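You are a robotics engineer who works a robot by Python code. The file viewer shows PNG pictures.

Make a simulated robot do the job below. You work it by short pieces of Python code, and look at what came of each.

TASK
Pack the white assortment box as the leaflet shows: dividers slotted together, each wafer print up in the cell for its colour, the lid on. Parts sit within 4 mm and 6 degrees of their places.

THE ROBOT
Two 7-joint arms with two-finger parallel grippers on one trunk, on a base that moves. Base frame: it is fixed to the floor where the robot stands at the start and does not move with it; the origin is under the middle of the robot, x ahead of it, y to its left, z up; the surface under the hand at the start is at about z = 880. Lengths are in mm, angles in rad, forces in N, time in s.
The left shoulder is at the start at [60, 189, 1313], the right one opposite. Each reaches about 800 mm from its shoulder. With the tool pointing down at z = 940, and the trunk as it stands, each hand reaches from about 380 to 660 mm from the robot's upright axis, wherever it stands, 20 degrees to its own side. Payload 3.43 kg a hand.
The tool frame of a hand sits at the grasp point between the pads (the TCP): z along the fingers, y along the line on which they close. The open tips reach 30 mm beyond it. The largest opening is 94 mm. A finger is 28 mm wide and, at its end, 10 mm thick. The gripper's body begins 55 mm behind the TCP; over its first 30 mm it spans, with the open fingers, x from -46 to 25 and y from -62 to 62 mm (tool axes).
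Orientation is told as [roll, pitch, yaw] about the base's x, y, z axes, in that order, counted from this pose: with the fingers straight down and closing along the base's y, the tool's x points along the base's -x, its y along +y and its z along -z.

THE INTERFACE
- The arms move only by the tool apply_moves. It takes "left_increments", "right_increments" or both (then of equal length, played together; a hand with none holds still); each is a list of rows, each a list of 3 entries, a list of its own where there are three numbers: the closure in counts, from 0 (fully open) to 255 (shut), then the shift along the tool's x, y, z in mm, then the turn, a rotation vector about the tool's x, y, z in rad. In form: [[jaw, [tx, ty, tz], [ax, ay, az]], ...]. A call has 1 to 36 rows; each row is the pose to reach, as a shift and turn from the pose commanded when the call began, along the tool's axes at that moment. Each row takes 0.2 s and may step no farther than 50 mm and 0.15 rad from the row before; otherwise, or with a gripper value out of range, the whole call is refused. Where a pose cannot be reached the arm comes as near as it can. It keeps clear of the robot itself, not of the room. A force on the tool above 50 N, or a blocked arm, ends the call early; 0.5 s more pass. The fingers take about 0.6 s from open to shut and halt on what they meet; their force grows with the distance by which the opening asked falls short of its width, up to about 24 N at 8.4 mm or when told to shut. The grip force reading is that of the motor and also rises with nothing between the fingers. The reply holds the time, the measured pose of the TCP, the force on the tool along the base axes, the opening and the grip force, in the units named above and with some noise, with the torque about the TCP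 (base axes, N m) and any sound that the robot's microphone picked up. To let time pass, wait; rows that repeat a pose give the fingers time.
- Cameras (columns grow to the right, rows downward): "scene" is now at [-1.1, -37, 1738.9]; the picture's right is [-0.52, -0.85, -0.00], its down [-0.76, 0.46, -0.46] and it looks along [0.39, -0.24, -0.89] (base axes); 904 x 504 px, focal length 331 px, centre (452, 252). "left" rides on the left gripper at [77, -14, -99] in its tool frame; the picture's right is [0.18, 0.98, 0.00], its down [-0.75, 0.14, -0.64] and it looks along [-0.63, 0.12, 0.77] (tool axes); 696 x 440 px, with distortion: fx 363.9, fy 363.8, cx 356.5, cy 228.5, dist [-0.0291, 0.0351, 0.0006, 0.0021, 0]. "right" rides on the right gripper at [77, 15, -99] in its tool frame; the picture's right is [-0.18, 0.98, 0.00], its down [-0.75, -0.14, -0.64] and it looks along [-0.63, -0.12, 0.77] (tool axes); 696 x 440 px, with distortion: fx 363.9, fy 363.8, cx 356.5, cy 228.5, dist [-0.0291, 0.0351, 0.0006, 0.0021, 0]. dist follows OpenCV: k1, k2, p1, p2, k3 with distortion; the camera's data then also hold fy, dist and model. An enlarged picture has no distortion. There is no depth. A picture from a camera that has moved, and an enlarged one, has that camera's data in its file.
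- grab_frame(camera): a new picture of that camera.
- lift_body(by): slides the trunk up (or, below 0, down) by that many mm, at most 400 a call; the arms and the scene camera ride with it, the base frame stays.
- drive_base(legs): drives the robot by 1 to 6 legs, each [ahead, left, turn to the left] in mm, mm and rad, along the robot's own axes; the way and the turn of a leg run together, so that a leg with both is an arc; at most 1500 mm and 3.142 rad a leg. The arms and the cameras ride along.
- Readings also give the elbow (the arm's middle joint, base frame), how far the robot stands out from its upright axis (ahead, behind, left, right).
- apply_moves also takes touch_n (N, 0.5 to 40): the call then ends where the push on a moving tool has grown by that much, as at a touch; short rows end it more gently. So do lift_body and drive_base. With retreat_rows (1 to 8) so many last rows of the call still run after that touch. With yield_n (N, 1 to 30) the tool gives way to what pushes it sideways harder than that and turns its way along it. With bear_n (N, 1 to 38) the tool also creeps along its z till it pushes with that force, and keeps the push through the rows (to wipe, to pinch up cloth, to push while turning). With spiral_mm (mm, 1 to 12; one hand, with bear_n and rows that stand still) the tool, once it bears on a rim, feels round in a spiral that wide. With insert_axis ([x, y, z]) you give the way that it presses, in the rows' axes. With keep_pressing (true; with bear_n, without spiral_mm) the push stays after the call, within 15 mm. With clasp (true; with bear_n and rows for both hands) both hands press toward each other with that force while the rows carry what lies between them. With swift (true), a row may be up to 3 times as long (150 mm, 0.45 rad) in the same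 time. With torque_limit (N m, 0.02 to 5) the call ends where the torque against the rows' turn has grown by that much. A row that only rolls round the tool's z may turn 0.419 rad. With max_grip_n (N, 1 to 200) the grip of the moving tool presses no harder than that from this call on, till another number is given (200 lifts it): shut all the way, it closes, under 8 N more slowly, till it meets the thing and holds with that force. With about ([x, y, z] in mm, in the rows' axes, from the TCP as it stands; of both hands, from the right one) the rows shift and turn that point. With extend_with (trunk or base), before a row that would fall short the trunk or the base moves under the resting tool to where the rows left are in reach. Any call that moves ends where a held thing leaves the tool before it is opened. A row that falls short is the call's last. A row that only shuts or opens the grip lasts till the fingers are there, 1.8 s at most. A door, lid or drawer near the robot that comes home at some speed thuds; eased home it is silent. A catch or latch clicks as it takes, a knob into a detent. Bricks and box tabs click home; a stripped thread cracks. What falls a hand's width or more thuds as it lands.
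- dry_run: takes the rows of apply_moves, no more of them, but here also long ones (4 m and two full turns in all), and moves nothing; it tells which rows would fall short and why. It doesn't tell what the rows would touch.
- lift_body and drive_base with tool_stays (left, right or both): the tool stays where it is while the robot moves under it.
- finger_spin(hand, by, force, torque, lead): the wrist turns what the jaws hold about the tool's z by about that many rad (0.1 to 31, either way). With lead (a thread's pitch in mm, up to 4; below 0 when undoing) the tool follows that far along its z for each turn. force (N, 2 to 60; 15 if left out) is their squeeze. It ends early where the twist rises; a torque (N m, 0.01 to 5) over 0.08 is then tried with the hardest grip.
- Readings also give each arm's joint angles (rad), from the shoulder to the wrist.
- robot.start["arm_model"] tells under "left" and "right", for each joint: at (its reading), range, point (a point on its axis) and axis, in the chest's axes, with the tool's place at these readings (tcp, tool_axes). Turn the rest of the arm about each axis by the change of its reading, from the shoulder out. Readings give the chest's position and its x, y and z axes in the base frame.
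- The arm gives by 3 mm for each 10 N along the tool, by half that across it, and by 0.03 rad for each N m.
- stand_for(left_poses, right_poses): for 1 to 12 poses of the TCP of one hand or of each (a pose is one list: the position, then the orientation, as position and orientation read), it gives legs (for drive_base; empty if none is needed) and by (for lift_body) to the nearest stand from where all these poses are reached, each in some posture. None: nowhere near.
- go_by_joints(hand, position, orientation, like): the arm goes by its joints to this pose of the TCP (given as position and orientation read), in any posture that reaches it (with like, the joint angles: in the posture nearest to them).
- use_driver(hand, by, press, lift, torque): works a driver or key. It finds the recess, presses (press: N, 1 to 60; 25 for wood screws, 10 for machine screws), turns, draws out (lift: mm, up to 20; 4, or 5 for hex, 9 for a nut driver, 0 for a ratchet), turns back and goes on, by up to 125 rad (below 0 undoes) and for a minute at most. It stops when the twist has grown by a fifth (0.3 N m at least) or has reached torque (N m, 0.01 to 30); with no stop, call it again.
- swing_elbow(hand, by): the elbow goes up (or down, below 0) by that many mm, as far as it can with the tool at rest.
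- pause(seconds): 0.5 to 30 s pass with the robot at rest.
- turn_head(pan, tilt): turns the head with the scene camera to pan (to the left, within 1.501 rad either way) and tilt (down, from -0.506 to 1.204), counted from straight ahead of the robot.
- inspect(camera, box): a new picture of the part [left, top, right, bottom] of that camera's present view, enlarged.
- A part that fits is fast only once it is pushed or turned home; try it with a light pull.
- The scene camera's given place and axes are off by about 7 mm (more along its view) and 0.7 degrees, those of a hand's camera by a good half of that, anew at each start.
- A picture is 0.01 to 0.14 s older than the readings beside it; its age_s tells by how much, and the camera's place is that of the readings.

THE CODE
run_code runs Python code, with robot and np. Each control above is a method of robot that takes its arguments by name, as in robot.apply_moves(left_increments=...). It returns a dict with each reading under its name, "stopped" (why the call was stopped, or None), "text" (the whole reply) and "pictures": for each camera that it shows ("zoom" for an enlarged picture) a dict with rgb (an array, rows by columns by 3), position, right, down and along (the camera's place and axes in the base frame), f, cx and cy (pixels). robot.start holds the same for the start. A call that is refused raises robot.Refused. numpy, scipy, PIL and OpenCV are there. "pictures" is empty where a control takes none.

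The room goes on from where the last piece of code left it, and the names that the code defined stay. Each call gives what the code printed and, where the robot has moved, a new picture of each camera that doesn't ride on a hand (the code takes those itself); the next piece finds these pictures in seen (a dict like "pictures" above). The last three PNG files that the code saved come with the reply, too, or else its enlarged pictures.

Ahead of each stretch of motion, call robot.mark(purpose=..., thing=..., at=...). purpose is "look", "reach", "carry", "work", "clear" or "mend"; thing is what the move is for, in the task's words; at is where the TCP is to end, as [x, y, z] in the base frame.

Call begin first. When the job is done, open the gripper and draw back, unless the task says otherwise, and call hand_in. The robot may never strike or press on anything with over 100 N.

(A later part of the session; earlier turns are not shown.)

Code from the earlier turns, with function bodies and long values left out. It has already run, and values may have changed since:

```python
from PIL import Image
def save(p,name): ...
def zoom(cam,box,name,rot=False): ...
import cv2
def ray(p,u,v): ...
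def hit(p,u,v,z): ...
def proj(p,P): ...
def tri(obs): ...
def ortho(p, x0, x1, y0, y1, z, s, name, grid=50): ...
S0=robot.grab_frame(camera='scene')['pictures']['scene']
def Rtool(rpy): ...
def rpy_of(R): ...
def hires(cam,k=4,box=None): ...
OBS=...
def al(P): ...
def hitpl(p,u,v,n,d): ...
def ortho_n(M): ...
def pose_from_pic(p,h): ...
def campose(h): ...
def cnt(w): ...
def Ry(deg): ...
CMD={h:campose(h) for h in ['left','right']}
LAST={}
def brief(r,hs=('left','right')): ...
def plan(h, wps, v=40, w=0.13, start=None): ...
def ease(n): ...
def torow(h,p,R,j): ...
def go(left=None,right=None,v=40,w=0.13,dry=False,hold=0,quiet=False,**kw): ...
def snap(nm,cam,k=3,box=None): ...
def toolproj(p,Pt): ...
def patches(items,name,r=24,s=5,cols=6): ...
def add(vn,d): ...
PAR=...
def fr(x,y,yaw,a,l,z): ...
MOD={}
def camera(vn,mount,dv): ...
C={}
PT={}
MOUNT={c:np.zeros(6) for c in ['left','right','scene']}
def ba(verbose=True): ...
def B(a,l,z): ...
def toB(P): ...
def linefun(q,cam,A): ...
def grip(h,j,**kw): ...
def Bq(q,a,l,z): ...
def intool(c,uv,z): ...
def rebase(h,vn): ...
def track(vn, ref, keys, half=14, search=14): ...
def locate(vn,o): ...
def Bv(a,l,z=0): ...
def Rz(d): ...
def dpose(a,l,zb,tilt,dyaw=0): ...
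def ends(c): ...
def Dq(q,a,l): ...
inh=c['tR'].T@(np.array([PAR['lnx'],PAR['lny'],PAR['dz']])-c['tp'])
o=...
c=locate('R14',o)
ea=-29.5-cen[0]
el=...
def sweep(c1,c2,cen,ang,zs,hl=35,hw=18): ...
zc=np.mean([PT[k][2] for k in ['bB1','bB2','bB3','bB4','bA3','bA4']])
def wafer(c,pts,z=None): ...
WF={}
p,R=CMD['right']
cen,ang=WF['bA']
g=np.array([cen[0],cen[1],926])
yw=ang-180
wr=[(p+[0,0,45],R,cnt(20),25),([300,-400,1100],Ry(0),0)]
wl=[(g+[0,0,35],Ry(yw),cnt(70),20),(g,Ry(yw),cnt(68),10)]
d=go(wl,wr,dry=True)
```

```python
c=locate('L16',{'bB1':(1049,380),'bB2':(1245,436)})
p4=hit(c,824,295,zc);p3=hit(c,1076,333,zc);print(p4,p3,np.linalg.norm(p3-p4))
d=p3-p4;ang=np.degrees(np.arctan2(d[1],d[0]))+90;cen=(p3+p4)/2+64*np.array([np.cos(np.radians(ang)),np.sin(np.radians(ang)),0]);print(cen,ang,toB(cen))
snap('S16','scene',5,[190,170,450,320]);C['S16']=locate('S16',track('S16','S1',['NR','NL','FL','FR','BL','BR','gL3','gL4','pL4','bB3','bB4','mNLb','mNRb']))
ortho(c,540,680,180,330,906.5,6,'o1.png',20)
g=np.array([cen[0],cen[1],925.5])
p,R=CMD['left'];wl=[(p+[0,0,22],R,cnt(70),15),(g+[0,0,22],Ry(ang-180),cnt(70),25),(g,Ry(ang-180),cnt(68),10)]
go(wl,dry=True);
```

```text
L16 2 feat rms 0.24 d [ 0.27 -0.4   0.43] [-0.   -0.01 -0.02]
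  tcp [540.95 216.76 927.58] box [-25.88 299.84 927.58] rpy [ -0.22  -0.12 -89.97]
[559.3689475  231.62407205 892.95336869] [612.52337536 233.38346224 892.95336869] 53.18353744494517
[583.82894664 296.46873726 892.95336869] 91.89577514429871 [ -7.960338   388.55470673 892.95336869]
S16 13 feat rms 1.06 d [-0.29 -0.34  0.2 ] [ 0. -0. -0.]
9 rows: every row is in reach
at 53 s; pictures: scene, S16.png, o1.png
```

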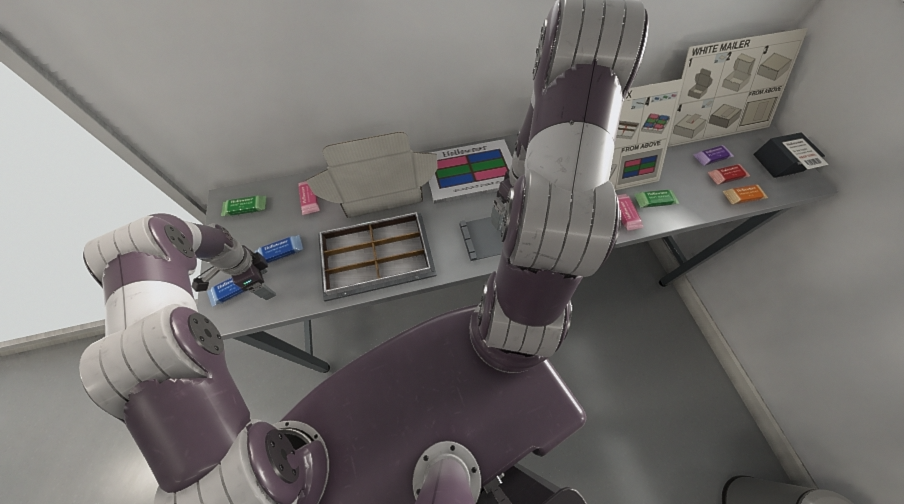

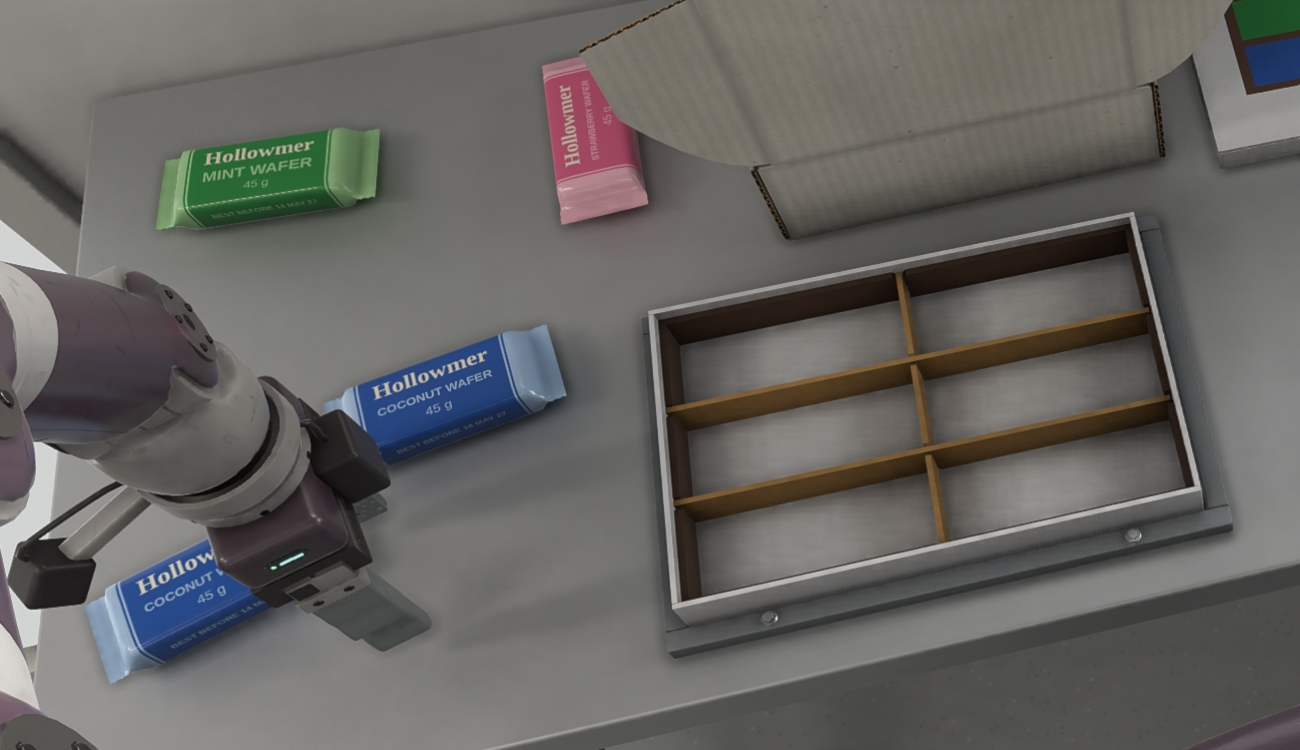

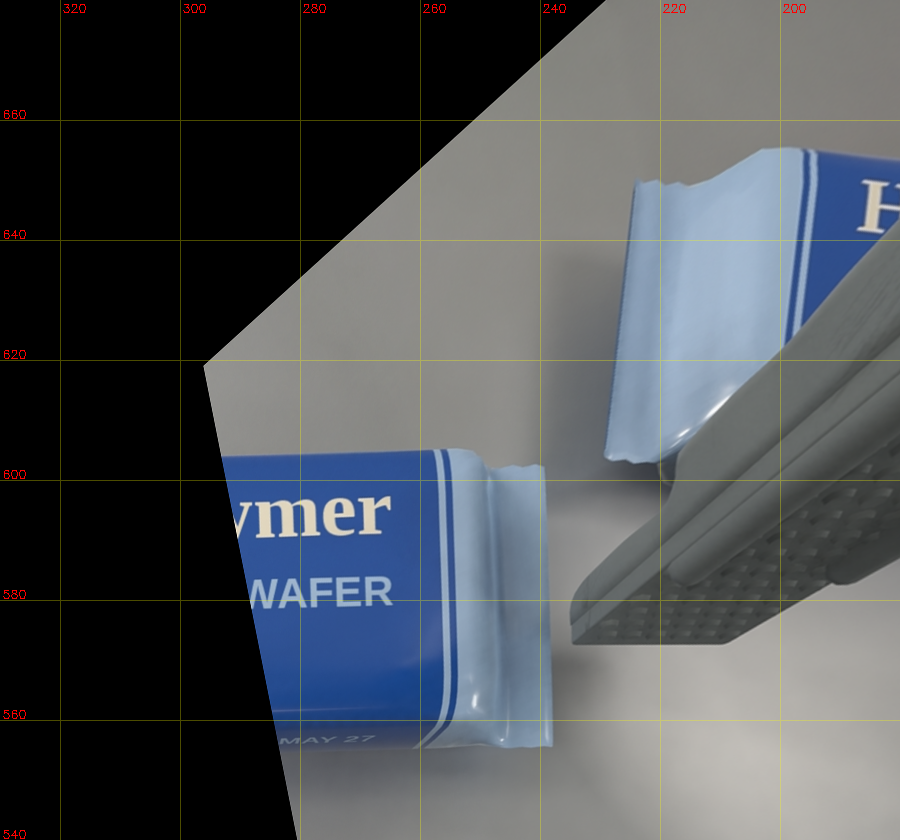

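```python
print(hit(C['S16'],111,683,zc),hit(C['S16'],84,606,zc))
robot.mark(purpose='mend',thing='blue wafer',at=g.tolist())
wl=[(p+[0,-2,22],R,cnt(70),15),(g+[0.7,0,22],Ry(ang-180),cnt(70),25),(g+[0.7,0,-0.7],Ry(ang-180),cnt(68),10)]
r=go(wl)
snap('L17','left',2);
```

```text
[555.62733829 359.62846248 892.95336869] [607.47797146 362.15807289 892.95336869]
t 55.5 stopped: None
  left [582.5, 297.6, 925.8] [ -0.4   -0.11 -88.12] F [-0.7, 0.8, -0.4] M [0.03, -0.01, 0.01] w 69.0 0.0
   left joints allow a turn about the tool's z of [1.222, -4.712]
   robot x, y, heading [-2.3, 4.1, -0.001]
   chest position [2.4, -0.5, 1311.7]
  cam-pose left [582.44 295.96 925.34] [ -0.35  -0.24 -88.19] cmd [584.53 296.47 924.8 ]
at 56 s; pictures: scene, L17.png
```

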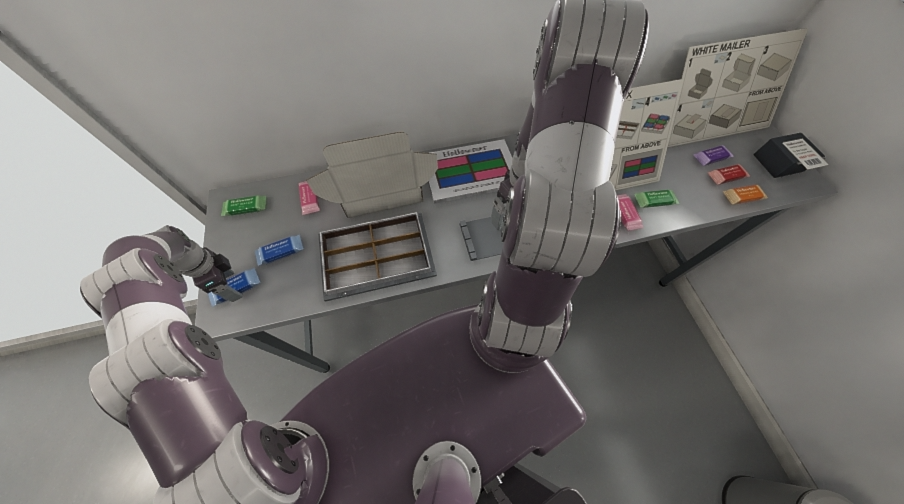

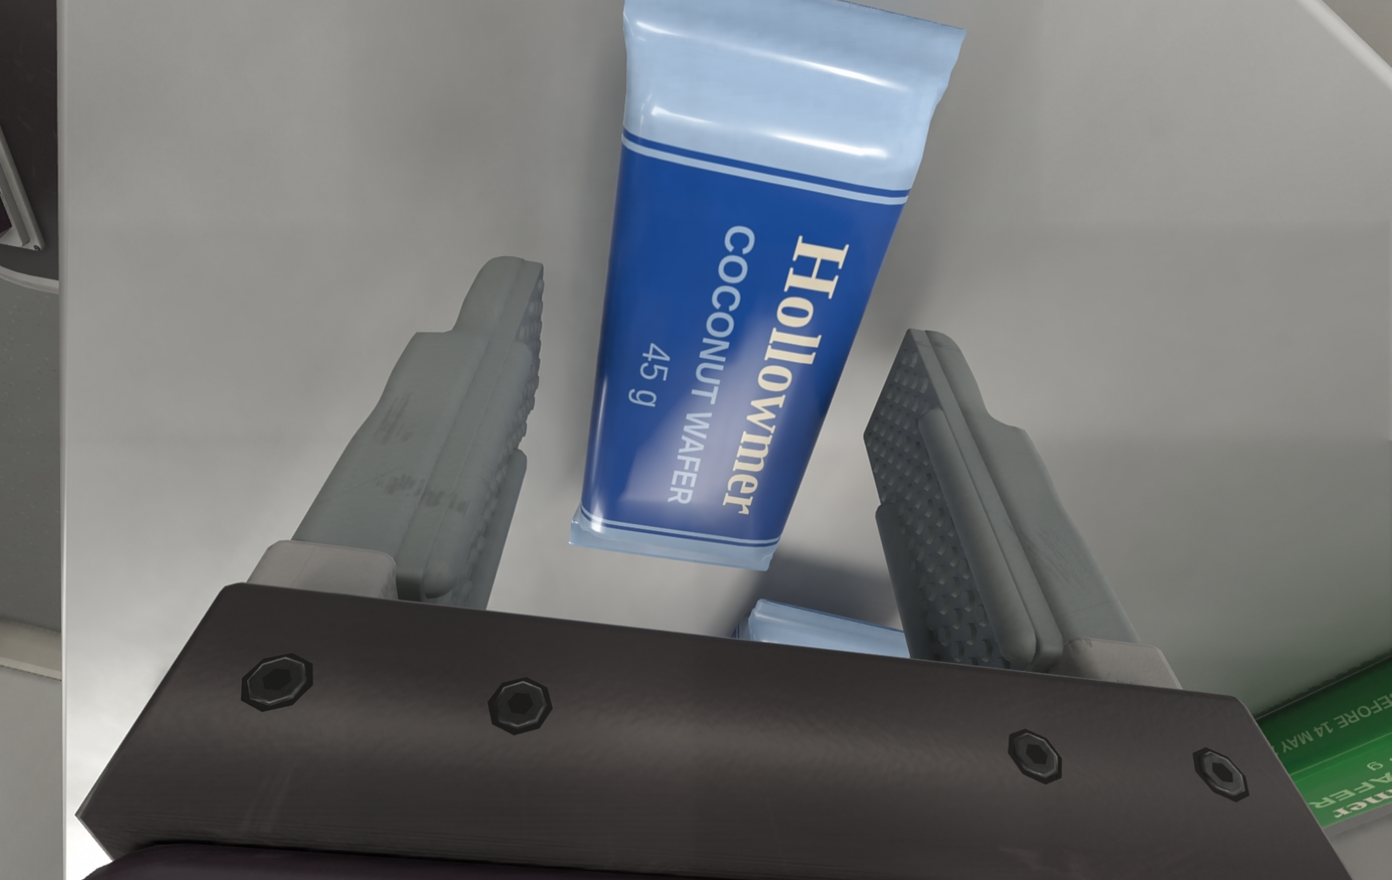

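```python
c=camera('L17',MOUNT,np.zeros(6));zt=c['tp'][2]-zc
print([intool(c,uv,zt).round(1) for uv in [(966,29),(569,542),(768,571)]])
r=grip('left',255,max_grip_n=10)
YP=PAR['byaw']-90
if r['stopped'] is None and 44<r['left_grip_width']<56:
    p,R=CMD['left']
    robot.mark(purpose='carry',thing='blue wafer',at=B(-59,68.5,947).tolist())
    r=go([(p+[0,0,42],R,255,18),(B(-59,74,974),Ry(YP),255,35),(B(-59,68.5,963),Ry(YP),255,8)])
    snap('L18','left',2);
```

```text
[array([63.6, 26.4, 32.6]), array([-63.4, -25.7,  32.6]), array([-64.7,  26.9,  32.6])]
t 57.1 stopped: None
  left [582.3, 297.5, 926.0] [ -0.34  -0.29 -88.18] F [0.9, -0.2, 0.0] M [-0.02, 0.03, -0.04] w 48.8 9.3
   left_mean force [0.22, 0.12, 0.2]
   right_mean force [0.07, -0.09, 0.04]
   left joints allow a turn about the tool's z of [1.222, -4.712]
   robot x, y, heading [-2.3, 4.1, -0.001]
   chest position [2.2, -0.7, 1311.7]
t 60.5 stopped: None
  left [441.1, 3.6, 964.9] [  -0.06    0.11 -106.97] F [-1.5, -0.6, -0.4] M [0.0, -0.01, -0.01] w 48.8 8.9
   left joints allow a turn about the tool's z of [1.571, -4.363]
   robot x, y, heading [-2.3, 4.1, -0.001]
   chest position [1.3, -2.1, 1313.3]
  cam-pose left [439.64   4.42 966.07] [   0.07   -0.11 -106.98] cmd [442.19   4.96 963.  ]
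at 60 s; pictures: scene, L18.png
```

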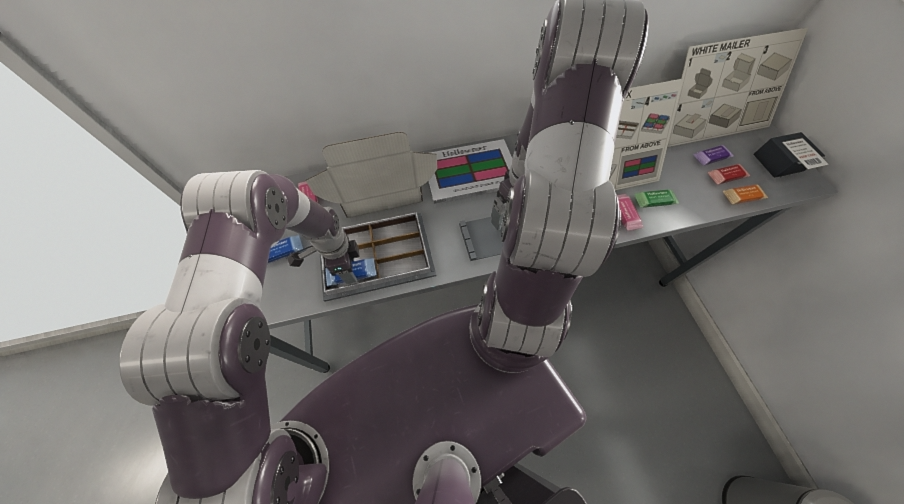

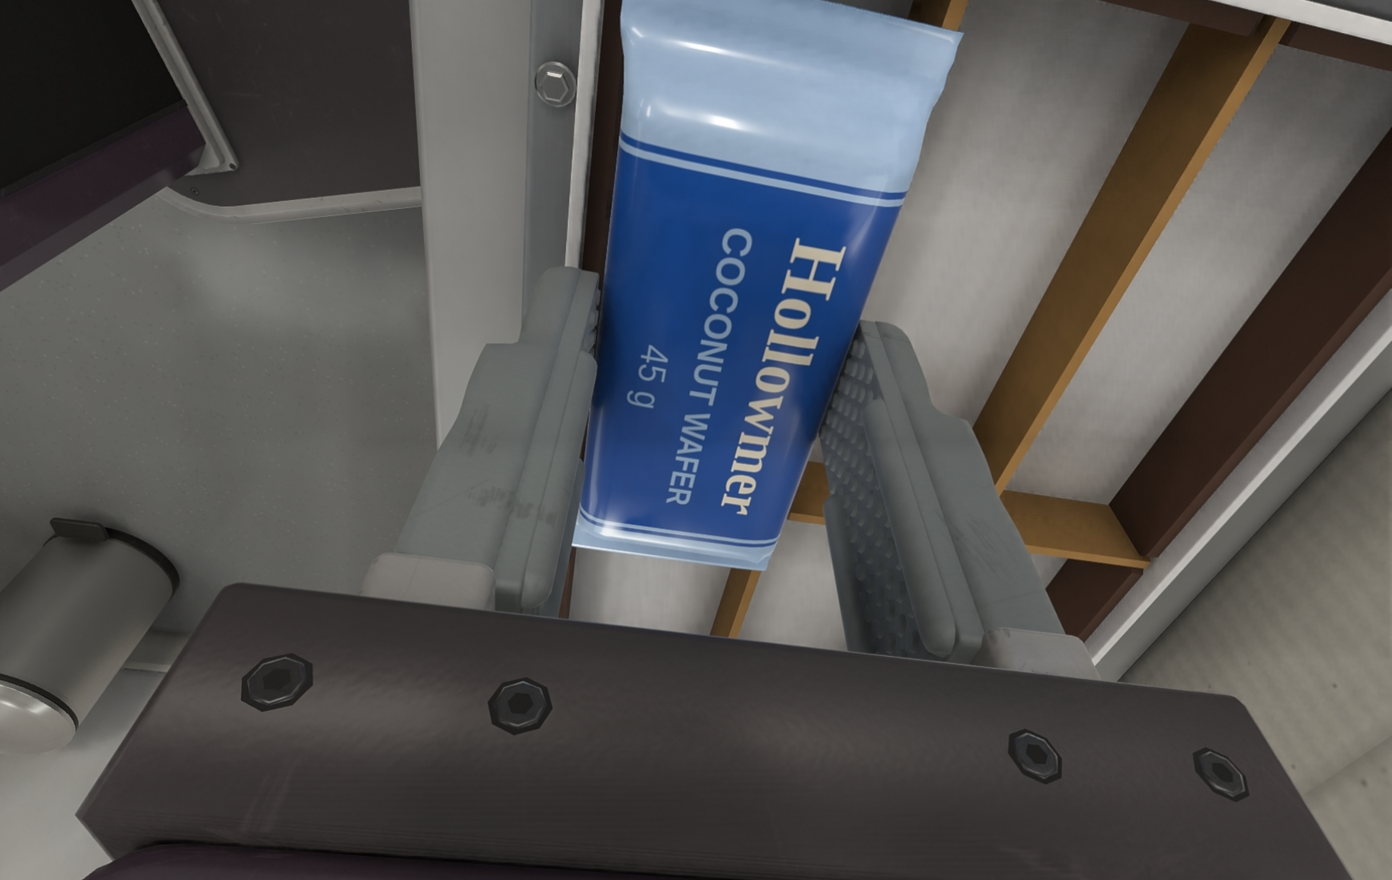

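```python
c=locate('L18',{'BL':(554,89),'wLf':(1110,504),'DF':(1150,564)})
print([intool(c,uv,zt).round(1) for uv in [(963,33),(572,545),(766,571)]])
wi=np.array([-0.7,0,44.3]);cen=toB(c['tp']+c['tR']@wi);print(cen)
p,R=CMD['left'];e=Bv(-59-cen[0],68.5-cen[1]);dz=947.3-c['tp'][2]
r=go([(p+0.8*e+[0,0,-5],R,255,3),(p+0.8*e+[0,0,dz],R,255,3)],touch_n=3)
snap('L19','left',2);c=locate('L19',track('L19','L18',[]) or {}) if False else camera('L19',MOUNT,np.zeros(6));print(toB(c['tp']+c['tR']@wi))
zoom('scene',[300,200,451,310],'s.png');
```

```text
L18 3 feat rms 0.61 d [-1.16 -0.64  0.13] [-0.01 -0.   -0.07]
  tcp [439.21   3.37 965.62] box [-61.4   66.12 965.62] rpy [   0.01   -0.01 -107.05]
[array([63. , 26.2, 32.6]), array([-64.4, -24.9,  32.6]), array([-64.8,  26.4,  32.6])]
[-61.39138964  65.40948416 921.31637795]
t 62.3 stopped: None
  left [444.7, 6.9, 945.3] [  -0.23    0.06 -107.03] F [0.1, 1.3, 2.3] M [0.05, 0.08, -0.02] w 48.8 9.1
   left joints allow a turn about the tool's z of [1.571, -4.363]
   robot x, y, heading [-2.3, 4.1, -0.001]
   chest position [1.2, -1.9, 1313.4]
  cam-pose left [443.21   6.11 945.7 ] [  -0.21    0.11 -106.9 ] cmd [444.74   6.77 944.68]
[-57.9342618   69.85680637 901.19986581]
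at 62 s; pictures: scene, L19.png, s.png
```

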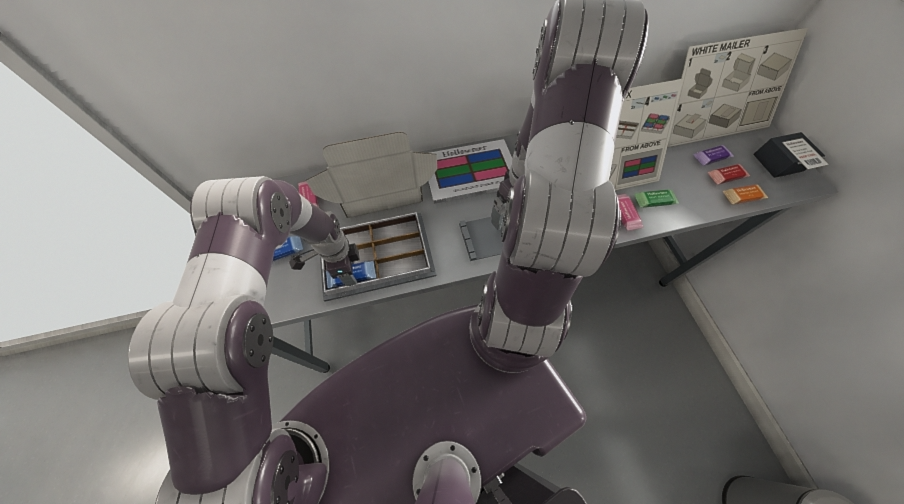

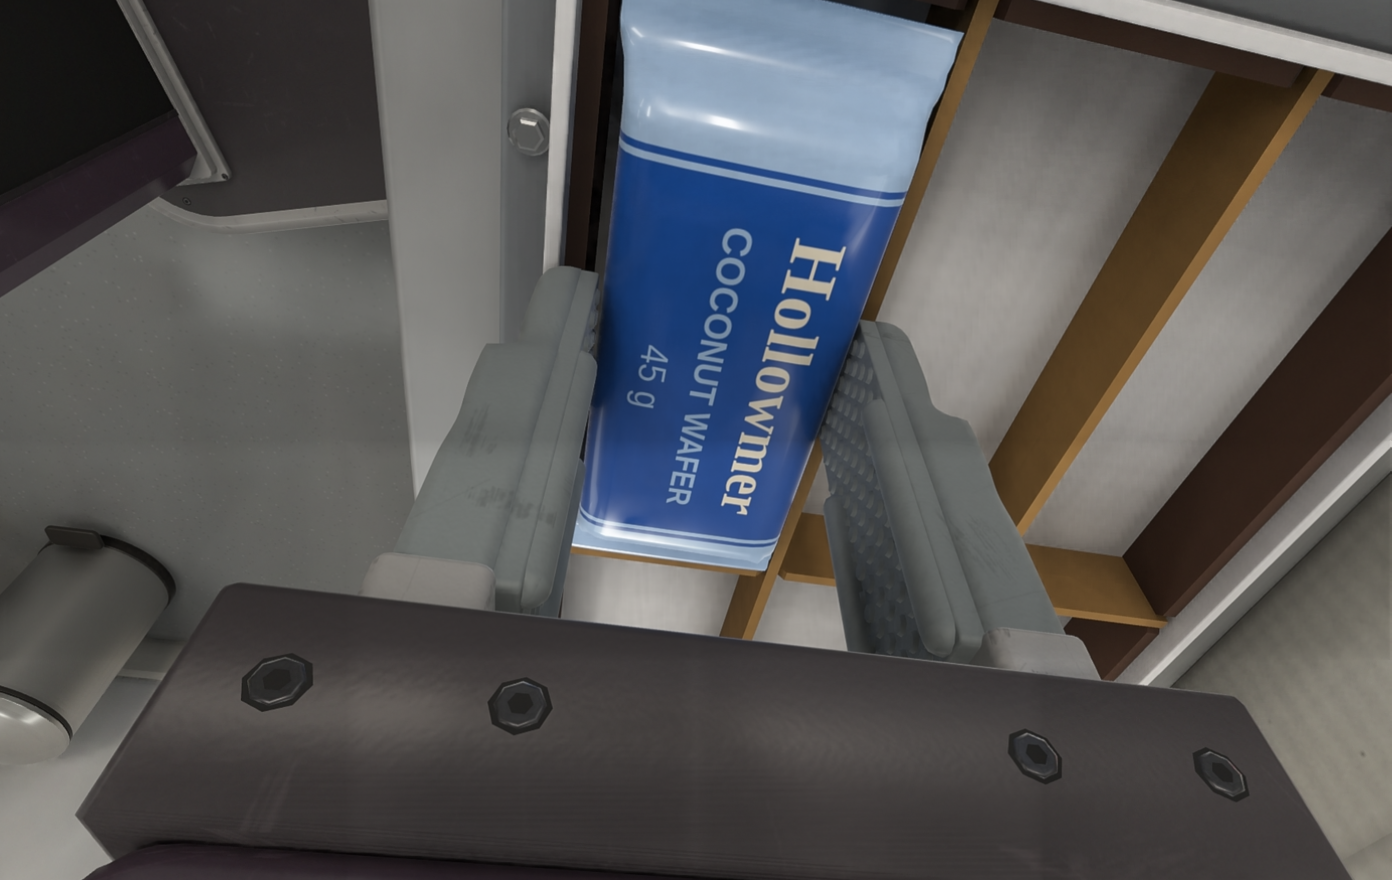

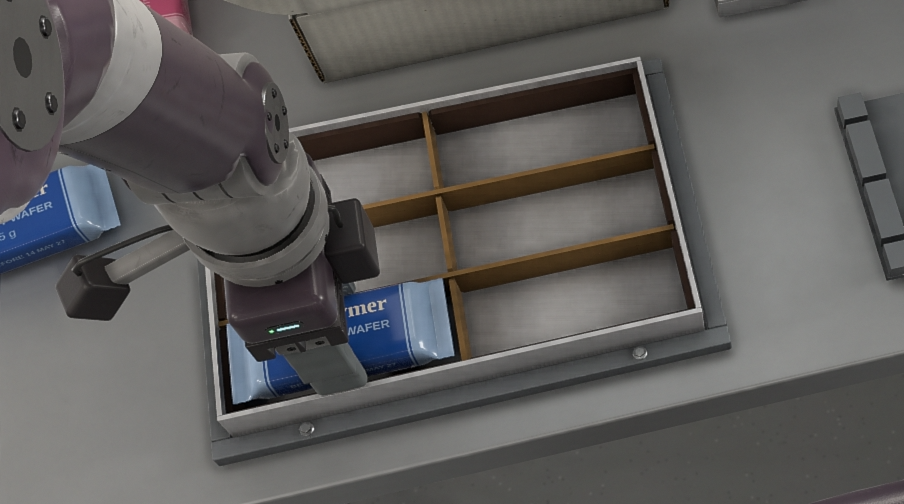

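```python
p,R=CMD['left']
robot.mark(purpose='clear',thing='blue wafer',at=[449,-47,1000])
r=go([(p+[0,0,1],R,cnt(60),2)],hold=2,quiet=True)
r=go([(p+[0,0,25],R,cnt(64),20),([449,-47,1000],Ry(-82),cnt(70),30)])
zoom('scene',[300,200,451,310],'s.png');snap('L20','left',2)
c19=camera('L19',MOUNT,np.zeros(6))
X,e=tri([(C['L1'],196,237),(C['L16'],20,213),(C['L18'],194,190),(c19,186,201)]);print('screw',X,e)
zb=X[2]
print('base outline',[hit(C['L1'],*uv,zb).round(0) for uv in [(590,281),(545,343),(600,325),(650,100),(655,5),(230,285)]])
print('col',tri([(C['L1'],262,228),(C['L16'],68,205),(C['L18'],231,165)]))
X,e=tri([(C['L0'],1403,168),(C['R0'],1838,50),(S0,326,367)]);print('foot',X,toB(X),e)
X,e=tri([(C['L0'],1432,258),(C['R0'],1960,130)]);print('bar',X,toB(X),e)
print('right foot',toB(hit(S0,663,282,10)),'bin',toB(hit(C['L18'],90,540,10)),toB(hit(C['L18'],175,575,10)))
```

```text
t 65.0 stopped: None
  left [449.2, -47.1, 999.4] [ -0.23   0.29 -82.05] F [0.0, -0.4, -0.5] M [0.04, -0.01, 0.05] w 68.6 0.0
   left joints allow a turn about the tool's z of [2.094, -3.84]
   robot x, y, heading [-2.3, 4.1, -0.001]
   chest position [1.4, -2.2, 1313.3]
  cam-pose left [448.65 -47.32 999.63] [ -0.33   0.21 -81.96] cmd [ 449.  -47. 1000.]
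screw [-153.02476182 -152.8219453   247.84149228] [0.52, 0.86, 0.84, 0.52]
base outline [array([ 176., -126.,  248.]), array([ 131., -192.,  248.]), array([ 182., -165.,  248.]), array([235.,  33., 248.]), array([242., 100., 248.]), array([-137., -191.,  248.])]
col (array([ -89.21761238, -127.68966438,  259.54641524]), [1.06, 0.6, 1.36])
foot [527.91791198 369.69835083  -0.05181152] [-82.70048956 442.42983871  -0.05181152] [6.09, 6.16, 12.05]
bar [533.25906926 335.34202053 257.18966826] [-67.62830764 411.09751155 257.18966826] [0.51, 0.51]
right foot [  -89.30121447 -1421.42696709    10.        ] bin [-1130.21410684 -1186.81359054    10.        ] [ -988.00757737 -1272.10263062    10.        ]
at 65 s; pictures: scene, s.png, L20.png
```

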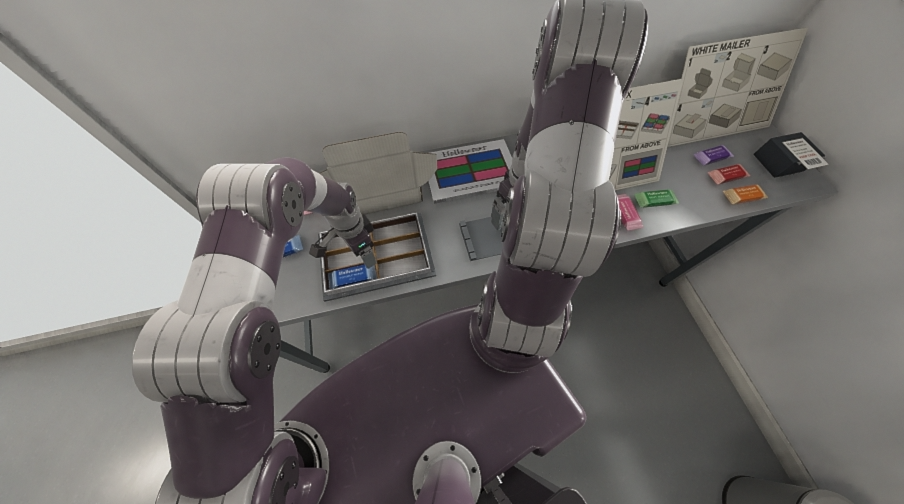

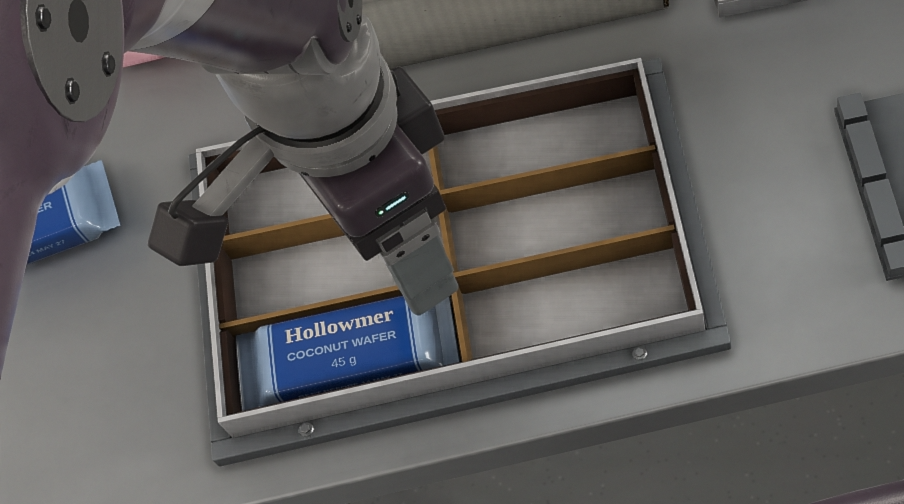

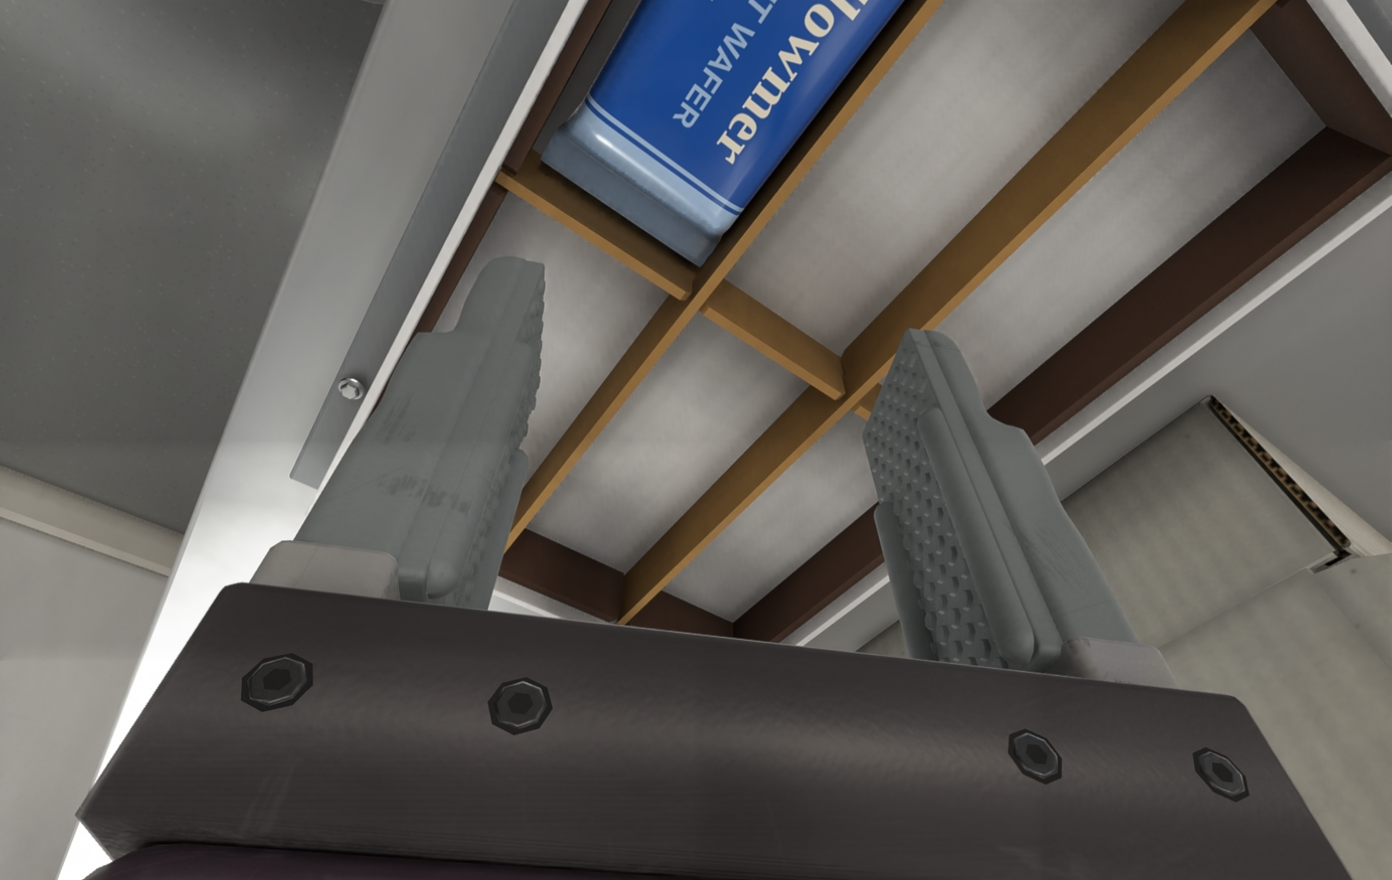

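```python
def drive_to(a,l,head=None,**kw):
    x,y,h=LAST['robot x, y, heading'];T=B(a,l,0);th=(np.radians(PAR['byaw']) if head is None else head)-h
    d=T[:2]-[x,y];an=-(h+th/2);v=np.array([[np.cos(an),-np.sin(an)],[np.sin(an),np.cos(an)]])@d/np.sinc(th/2/np.pi)
    print('leg',v,th);r=robot.drive_base(legs=[[float(v[0]),float(v[1]),float(th)]],**kw);LAST.clear();LAST.update(r);brief(r)
    for hd in ('left','right'):
        p,R=campose(hd);CMD[hd]=((p+r[hd+'_position'])/2,ortho_n(R+Rtool(r[hd+'_orientation'])));print(hd,toB(CMD[hd][0]).round(1))
    print('base',toB(np.array(r['robot x, y, heading'])).round(2));return r
robot.mark(purpose='reach',thing='blue wafer',at=[631,156,926])
r=drive_to(-328,122,tool_stays='left')
snap('S21','scene',3,[180,60,680,380]);
```

```text
leg [181.88383399 158.98402379] -0.29313799132758106
t 70.3 stopped: None
  left [446.0, -46.0, 998.4] [  0.     0.06 -82.39] F [0.2, 0.2, -0.6] M [0.0, 0.01, -0.01] w 68.6 0.0
  right [370.9, -337.4, 1099.5] [  0.06  -0.11 -17.02] F [0.5, -0.5, -0.5] M [0.0, 0.0, 0.01] w 92.7 0.0
   robot x, y, heading [199.3, 129.9, -0.299]
   chest position [201.7, 130.1, 1311.9]
left [-40.3  21.5 999.1]
right [ -27.9 -279.5 1099.7]
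base [-327.68  117.66   -0.3 ]
at 70 s; pictures: scene, S21.png
```

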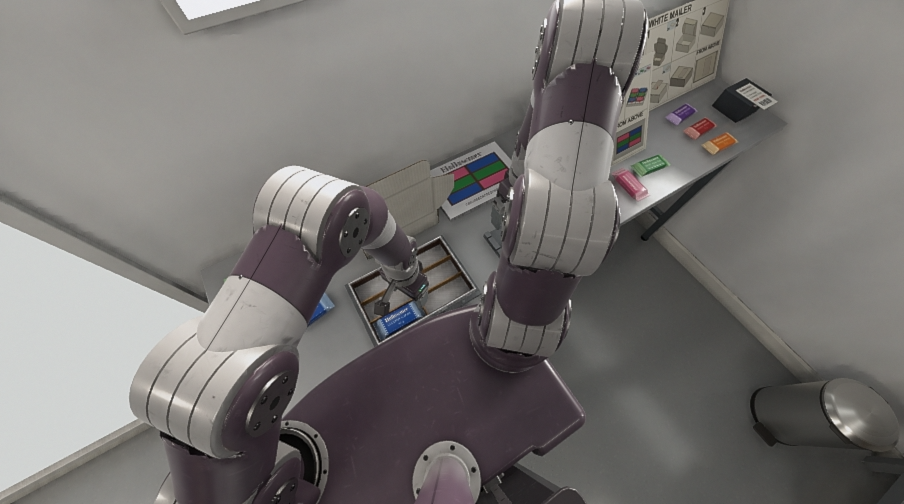

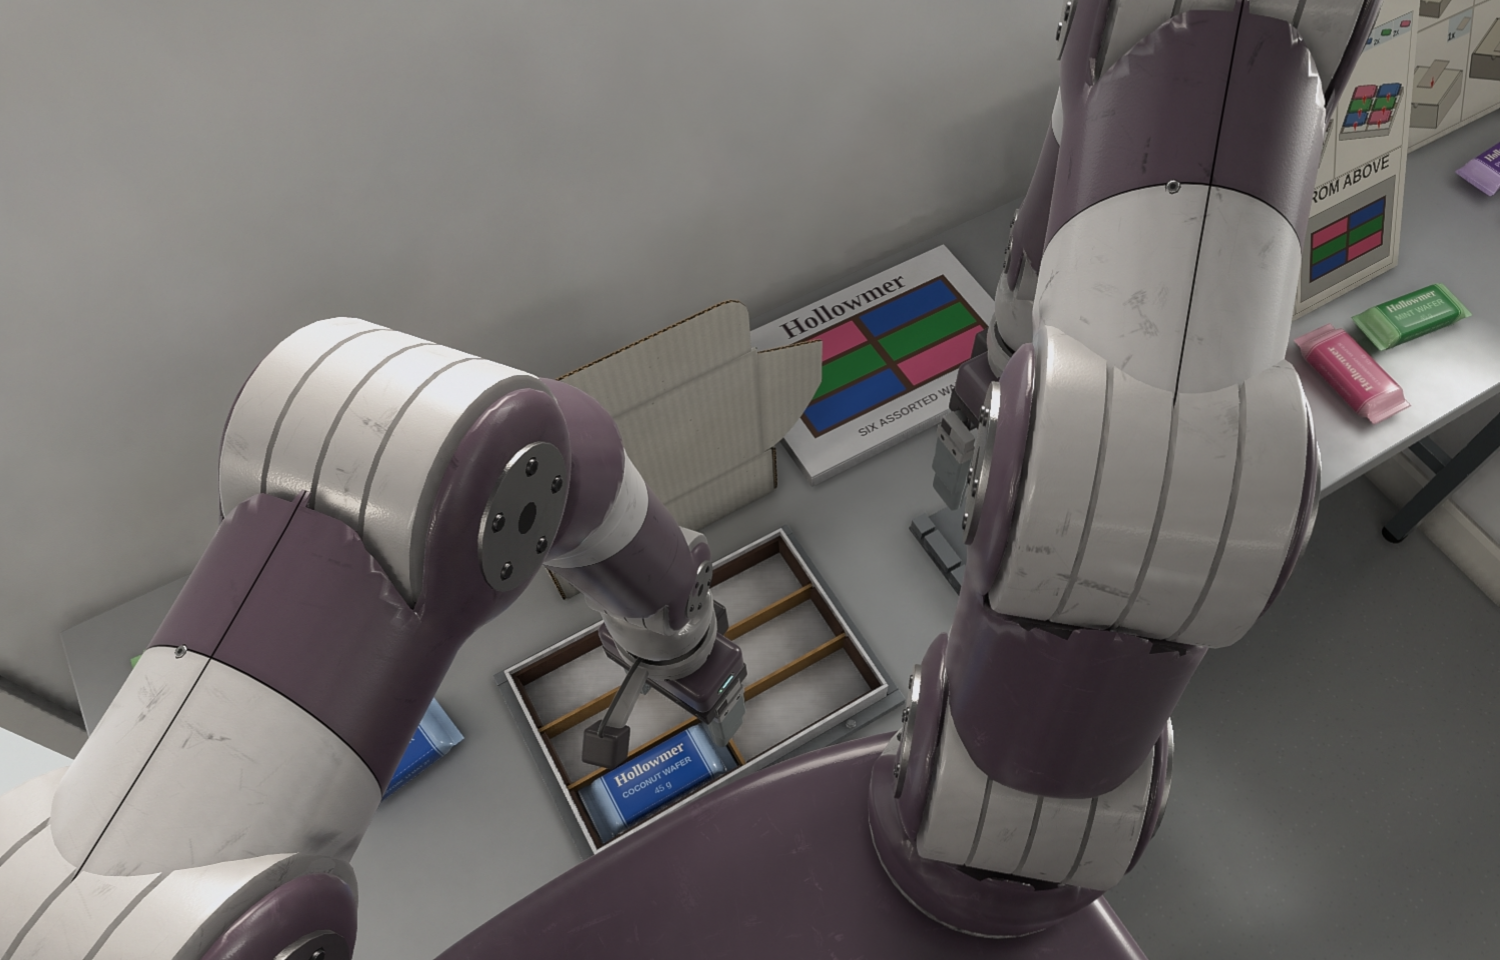

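```python
o={'BR':(349,390),'cLf':(1325,126),'cRf':(734,621),'mNLb':(1210,394),'DN':(499,176)}
add('L20',o);locate('L20',o)
snap('L21','left',2);c=locate('L21',track('L21','L20',list(OBS)))
c=locate('S21',{'FL':(499,670),'FR':(782,527),'NR':(892,688),'prNL':(816,438),'prFR':(944,275),'lidFR':(943,244),'bB4':(465,738)})
for nm,a,b in [('flapRtip',(1184,220),(822,341)),('flapRroot',(1066,212),(757,352)),('lidTopR',(1058,204),(753,346)),('flapR2',(1187,295),(821,386)),('hinge',(1106,384),(773,447)),('tuck',(1025,116),(741,303))]:
    X,e=tri([(C['S1'],*a),(c,*b)]);print(nm,toB(X).round(1),e)
for z in (1060,1080,1100): print(toB(hit(C['S1'],530,351,z)).round(1))
```

```text
L20 5 feat rms 0.92 d [ 0.45 -0.26  0.82] [-0.02 -0.   -0.04]
  tcp [ 449.37  -47.47 1000.33] box [ -36.93   20.4  1000.33] rpy [ -0.28   0.23 -82.04]
L21 4 feat rms 1.07 d [ 0.21 -0.84  0.84] [-0.04  0.03 -0.03]
  tcp [446.68 -46.3  999.9 ] box [-39.84  20.75 999.9 ] rpy [ -0.02   0.07 -82.38]
S21 7 feat rms 1.84 d [ 0.64 -0.4  -0.97] [-0.03  0.    0.02]
flapRtip [ 153.  -222.3 1076.2] [0.53, 0.53]
flapRroot [ 156.1 -161.2 1095.1] [0.17, 0.17]
lidTopR [ 156.8 -158.1 1102.3] [1.15, 1.15]
flapR2 [ 152.  -221.3 1017.9] [1.31, 1.31]
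hinge [ 156.6 -170.8  950.7] [0.15, 0.15]
tuck [ 148.3 -147.1 1168.7] [0.41, 0.41]
[ 162.6  124.2 1060. ]
[ 143.9  117.5 1080. ]
[ 125.3  110.8 1100. ]
at 70 s; pictures: L21.png
```

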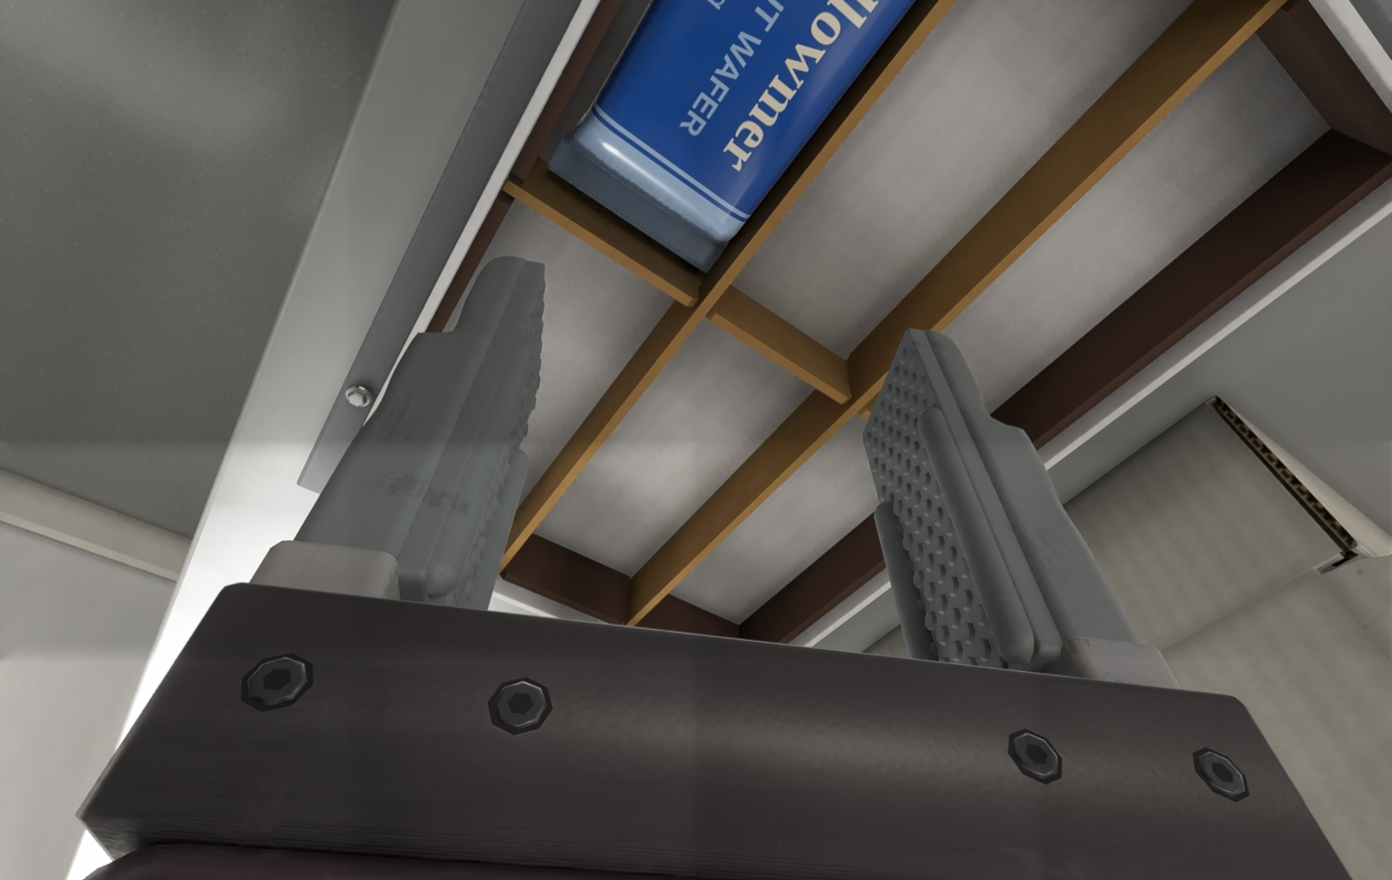

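```python
ZT=906.3
def wpatch(c,cen,ang,z,hl,hw,s=3):
    u=np.array([np.cos(np.radians(ang)),np.sin(np.radians(ang))]);v=np.array([-u[1],u[0]])
    A,Bb=np.meshgrid(np.arange(-hl*s,hl*s+1)/s,np.arange(-hw*s,hw*s+1)/s)
    P=np.concatenate([np.array(cen[:2])-A[...,None]*u+Bb[...,None]*v,np.full(A.shape+(1,),z)],-1)
    uv=proj(c,P).astype(np.float32);return cv2.remap(c['rgb'],uv[...,0],uv[...,1],cv2.INTER_LINEAR),u,v
c=camera('L17',MOUNT,np.zeros(6));cw=c['tp']+c['tR']@[-0.3,0.5,20];aw=np.degrees(rpy_of(c['tR'])[2])+180
TW=wpatch(c,cw,aw,ZT,48,24)[0]
def feat(im):
    g=im.astype(np.float32).mean(-1);return g-cv2.GaussianBlur(g,(0,0),5)
TF=feat(TW)[9:62]
def findw(c,cen,ang,z=ZT,rng=20,da=4,show=None):
    best=(-1,)
    for a in ang+np.arange(-da,da+.01,.25):
        im,u,v=wpatch(c,cen,a,z,48+rng,24+rng);m=cv2.matchTemplate(feat(im),TF,cv2.TM_CCOEFF_NORMED);j,i=np.unravel_index(m.argmax(),m.shape)
        if m[j,i]>best[0]: best=(float(m[j,i]),np.r_[np.array(cen[:2])-(i/3-rng)*u+((j-9)/3-rng)*v,z],float(a))
    print('wafer score %.2f'%best[0],best[1].round(1),'box',toB(best[1]).round(1),'ang %.2f'%best[2]);return best
findw(C['L1'],*WF['bB']);findw(C['S1'],*WF['bB']);findw(C['S1'],*WF['gL']);findw(C['S1'],[768,17],166)
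Image.fromarray(TW).save('t.png')
cen,ang=WF['bB'];ang=83.4;g=np.array([cen[0],cen[1],925.5])
robot.mark(purpose='reach',thing='blue wafer',at=g.tolist())
r=go([(B(10,190,985),Ry(-92),cnt(70)),(g+[0,0,26],Ry(ang-180),cnt(70),30)])
snap('L22','left',2);c=camera('L22',MOUNT,np.zeros(6));w=findw(c,cen,ang)
```

```text
wafer score 0.90 [630.6 156.1 906.3] box [ 77.5 267.8 906.3] ang 83.49
wafer score 0.81 [631.3 156.3 906.3] box [ 78.1 268.2 906.3] ang 83.24
wafer score 0.76 [838.  201.2 906.3] box [262.9 371.1 906.3] ang 70.16
wafer score 0.79 [768.5  17.6 906.3] box [249.6 175.2 906.3] ang 166.25
t 72.7 stopped: None
  left [630.4, 154.4, 951.2] [ -0.29   0.23 -96.72] F [0.3, 0.1, 0.4] M [-0.02, 0.0, 0.01] w 68.6 0.1
   left joints allow a turn about the tool's z of [1.745, -4.189]
   robot x, y, heading [199.2, 129.8, -0.299]
   chest position [203.0, 131.0, 1313.3]
  cam-pose left [630.03 154.23 951.57] [ -0.25   0.2  -96.74] cmd [630.88 155.72 951.5 ]
wafer score 0.90 [630.6 156.4 906.3] box [ 77.4 268.1 906.3] ang 83.40
at 73 s; pictures: scene, t.png, L22.png
```

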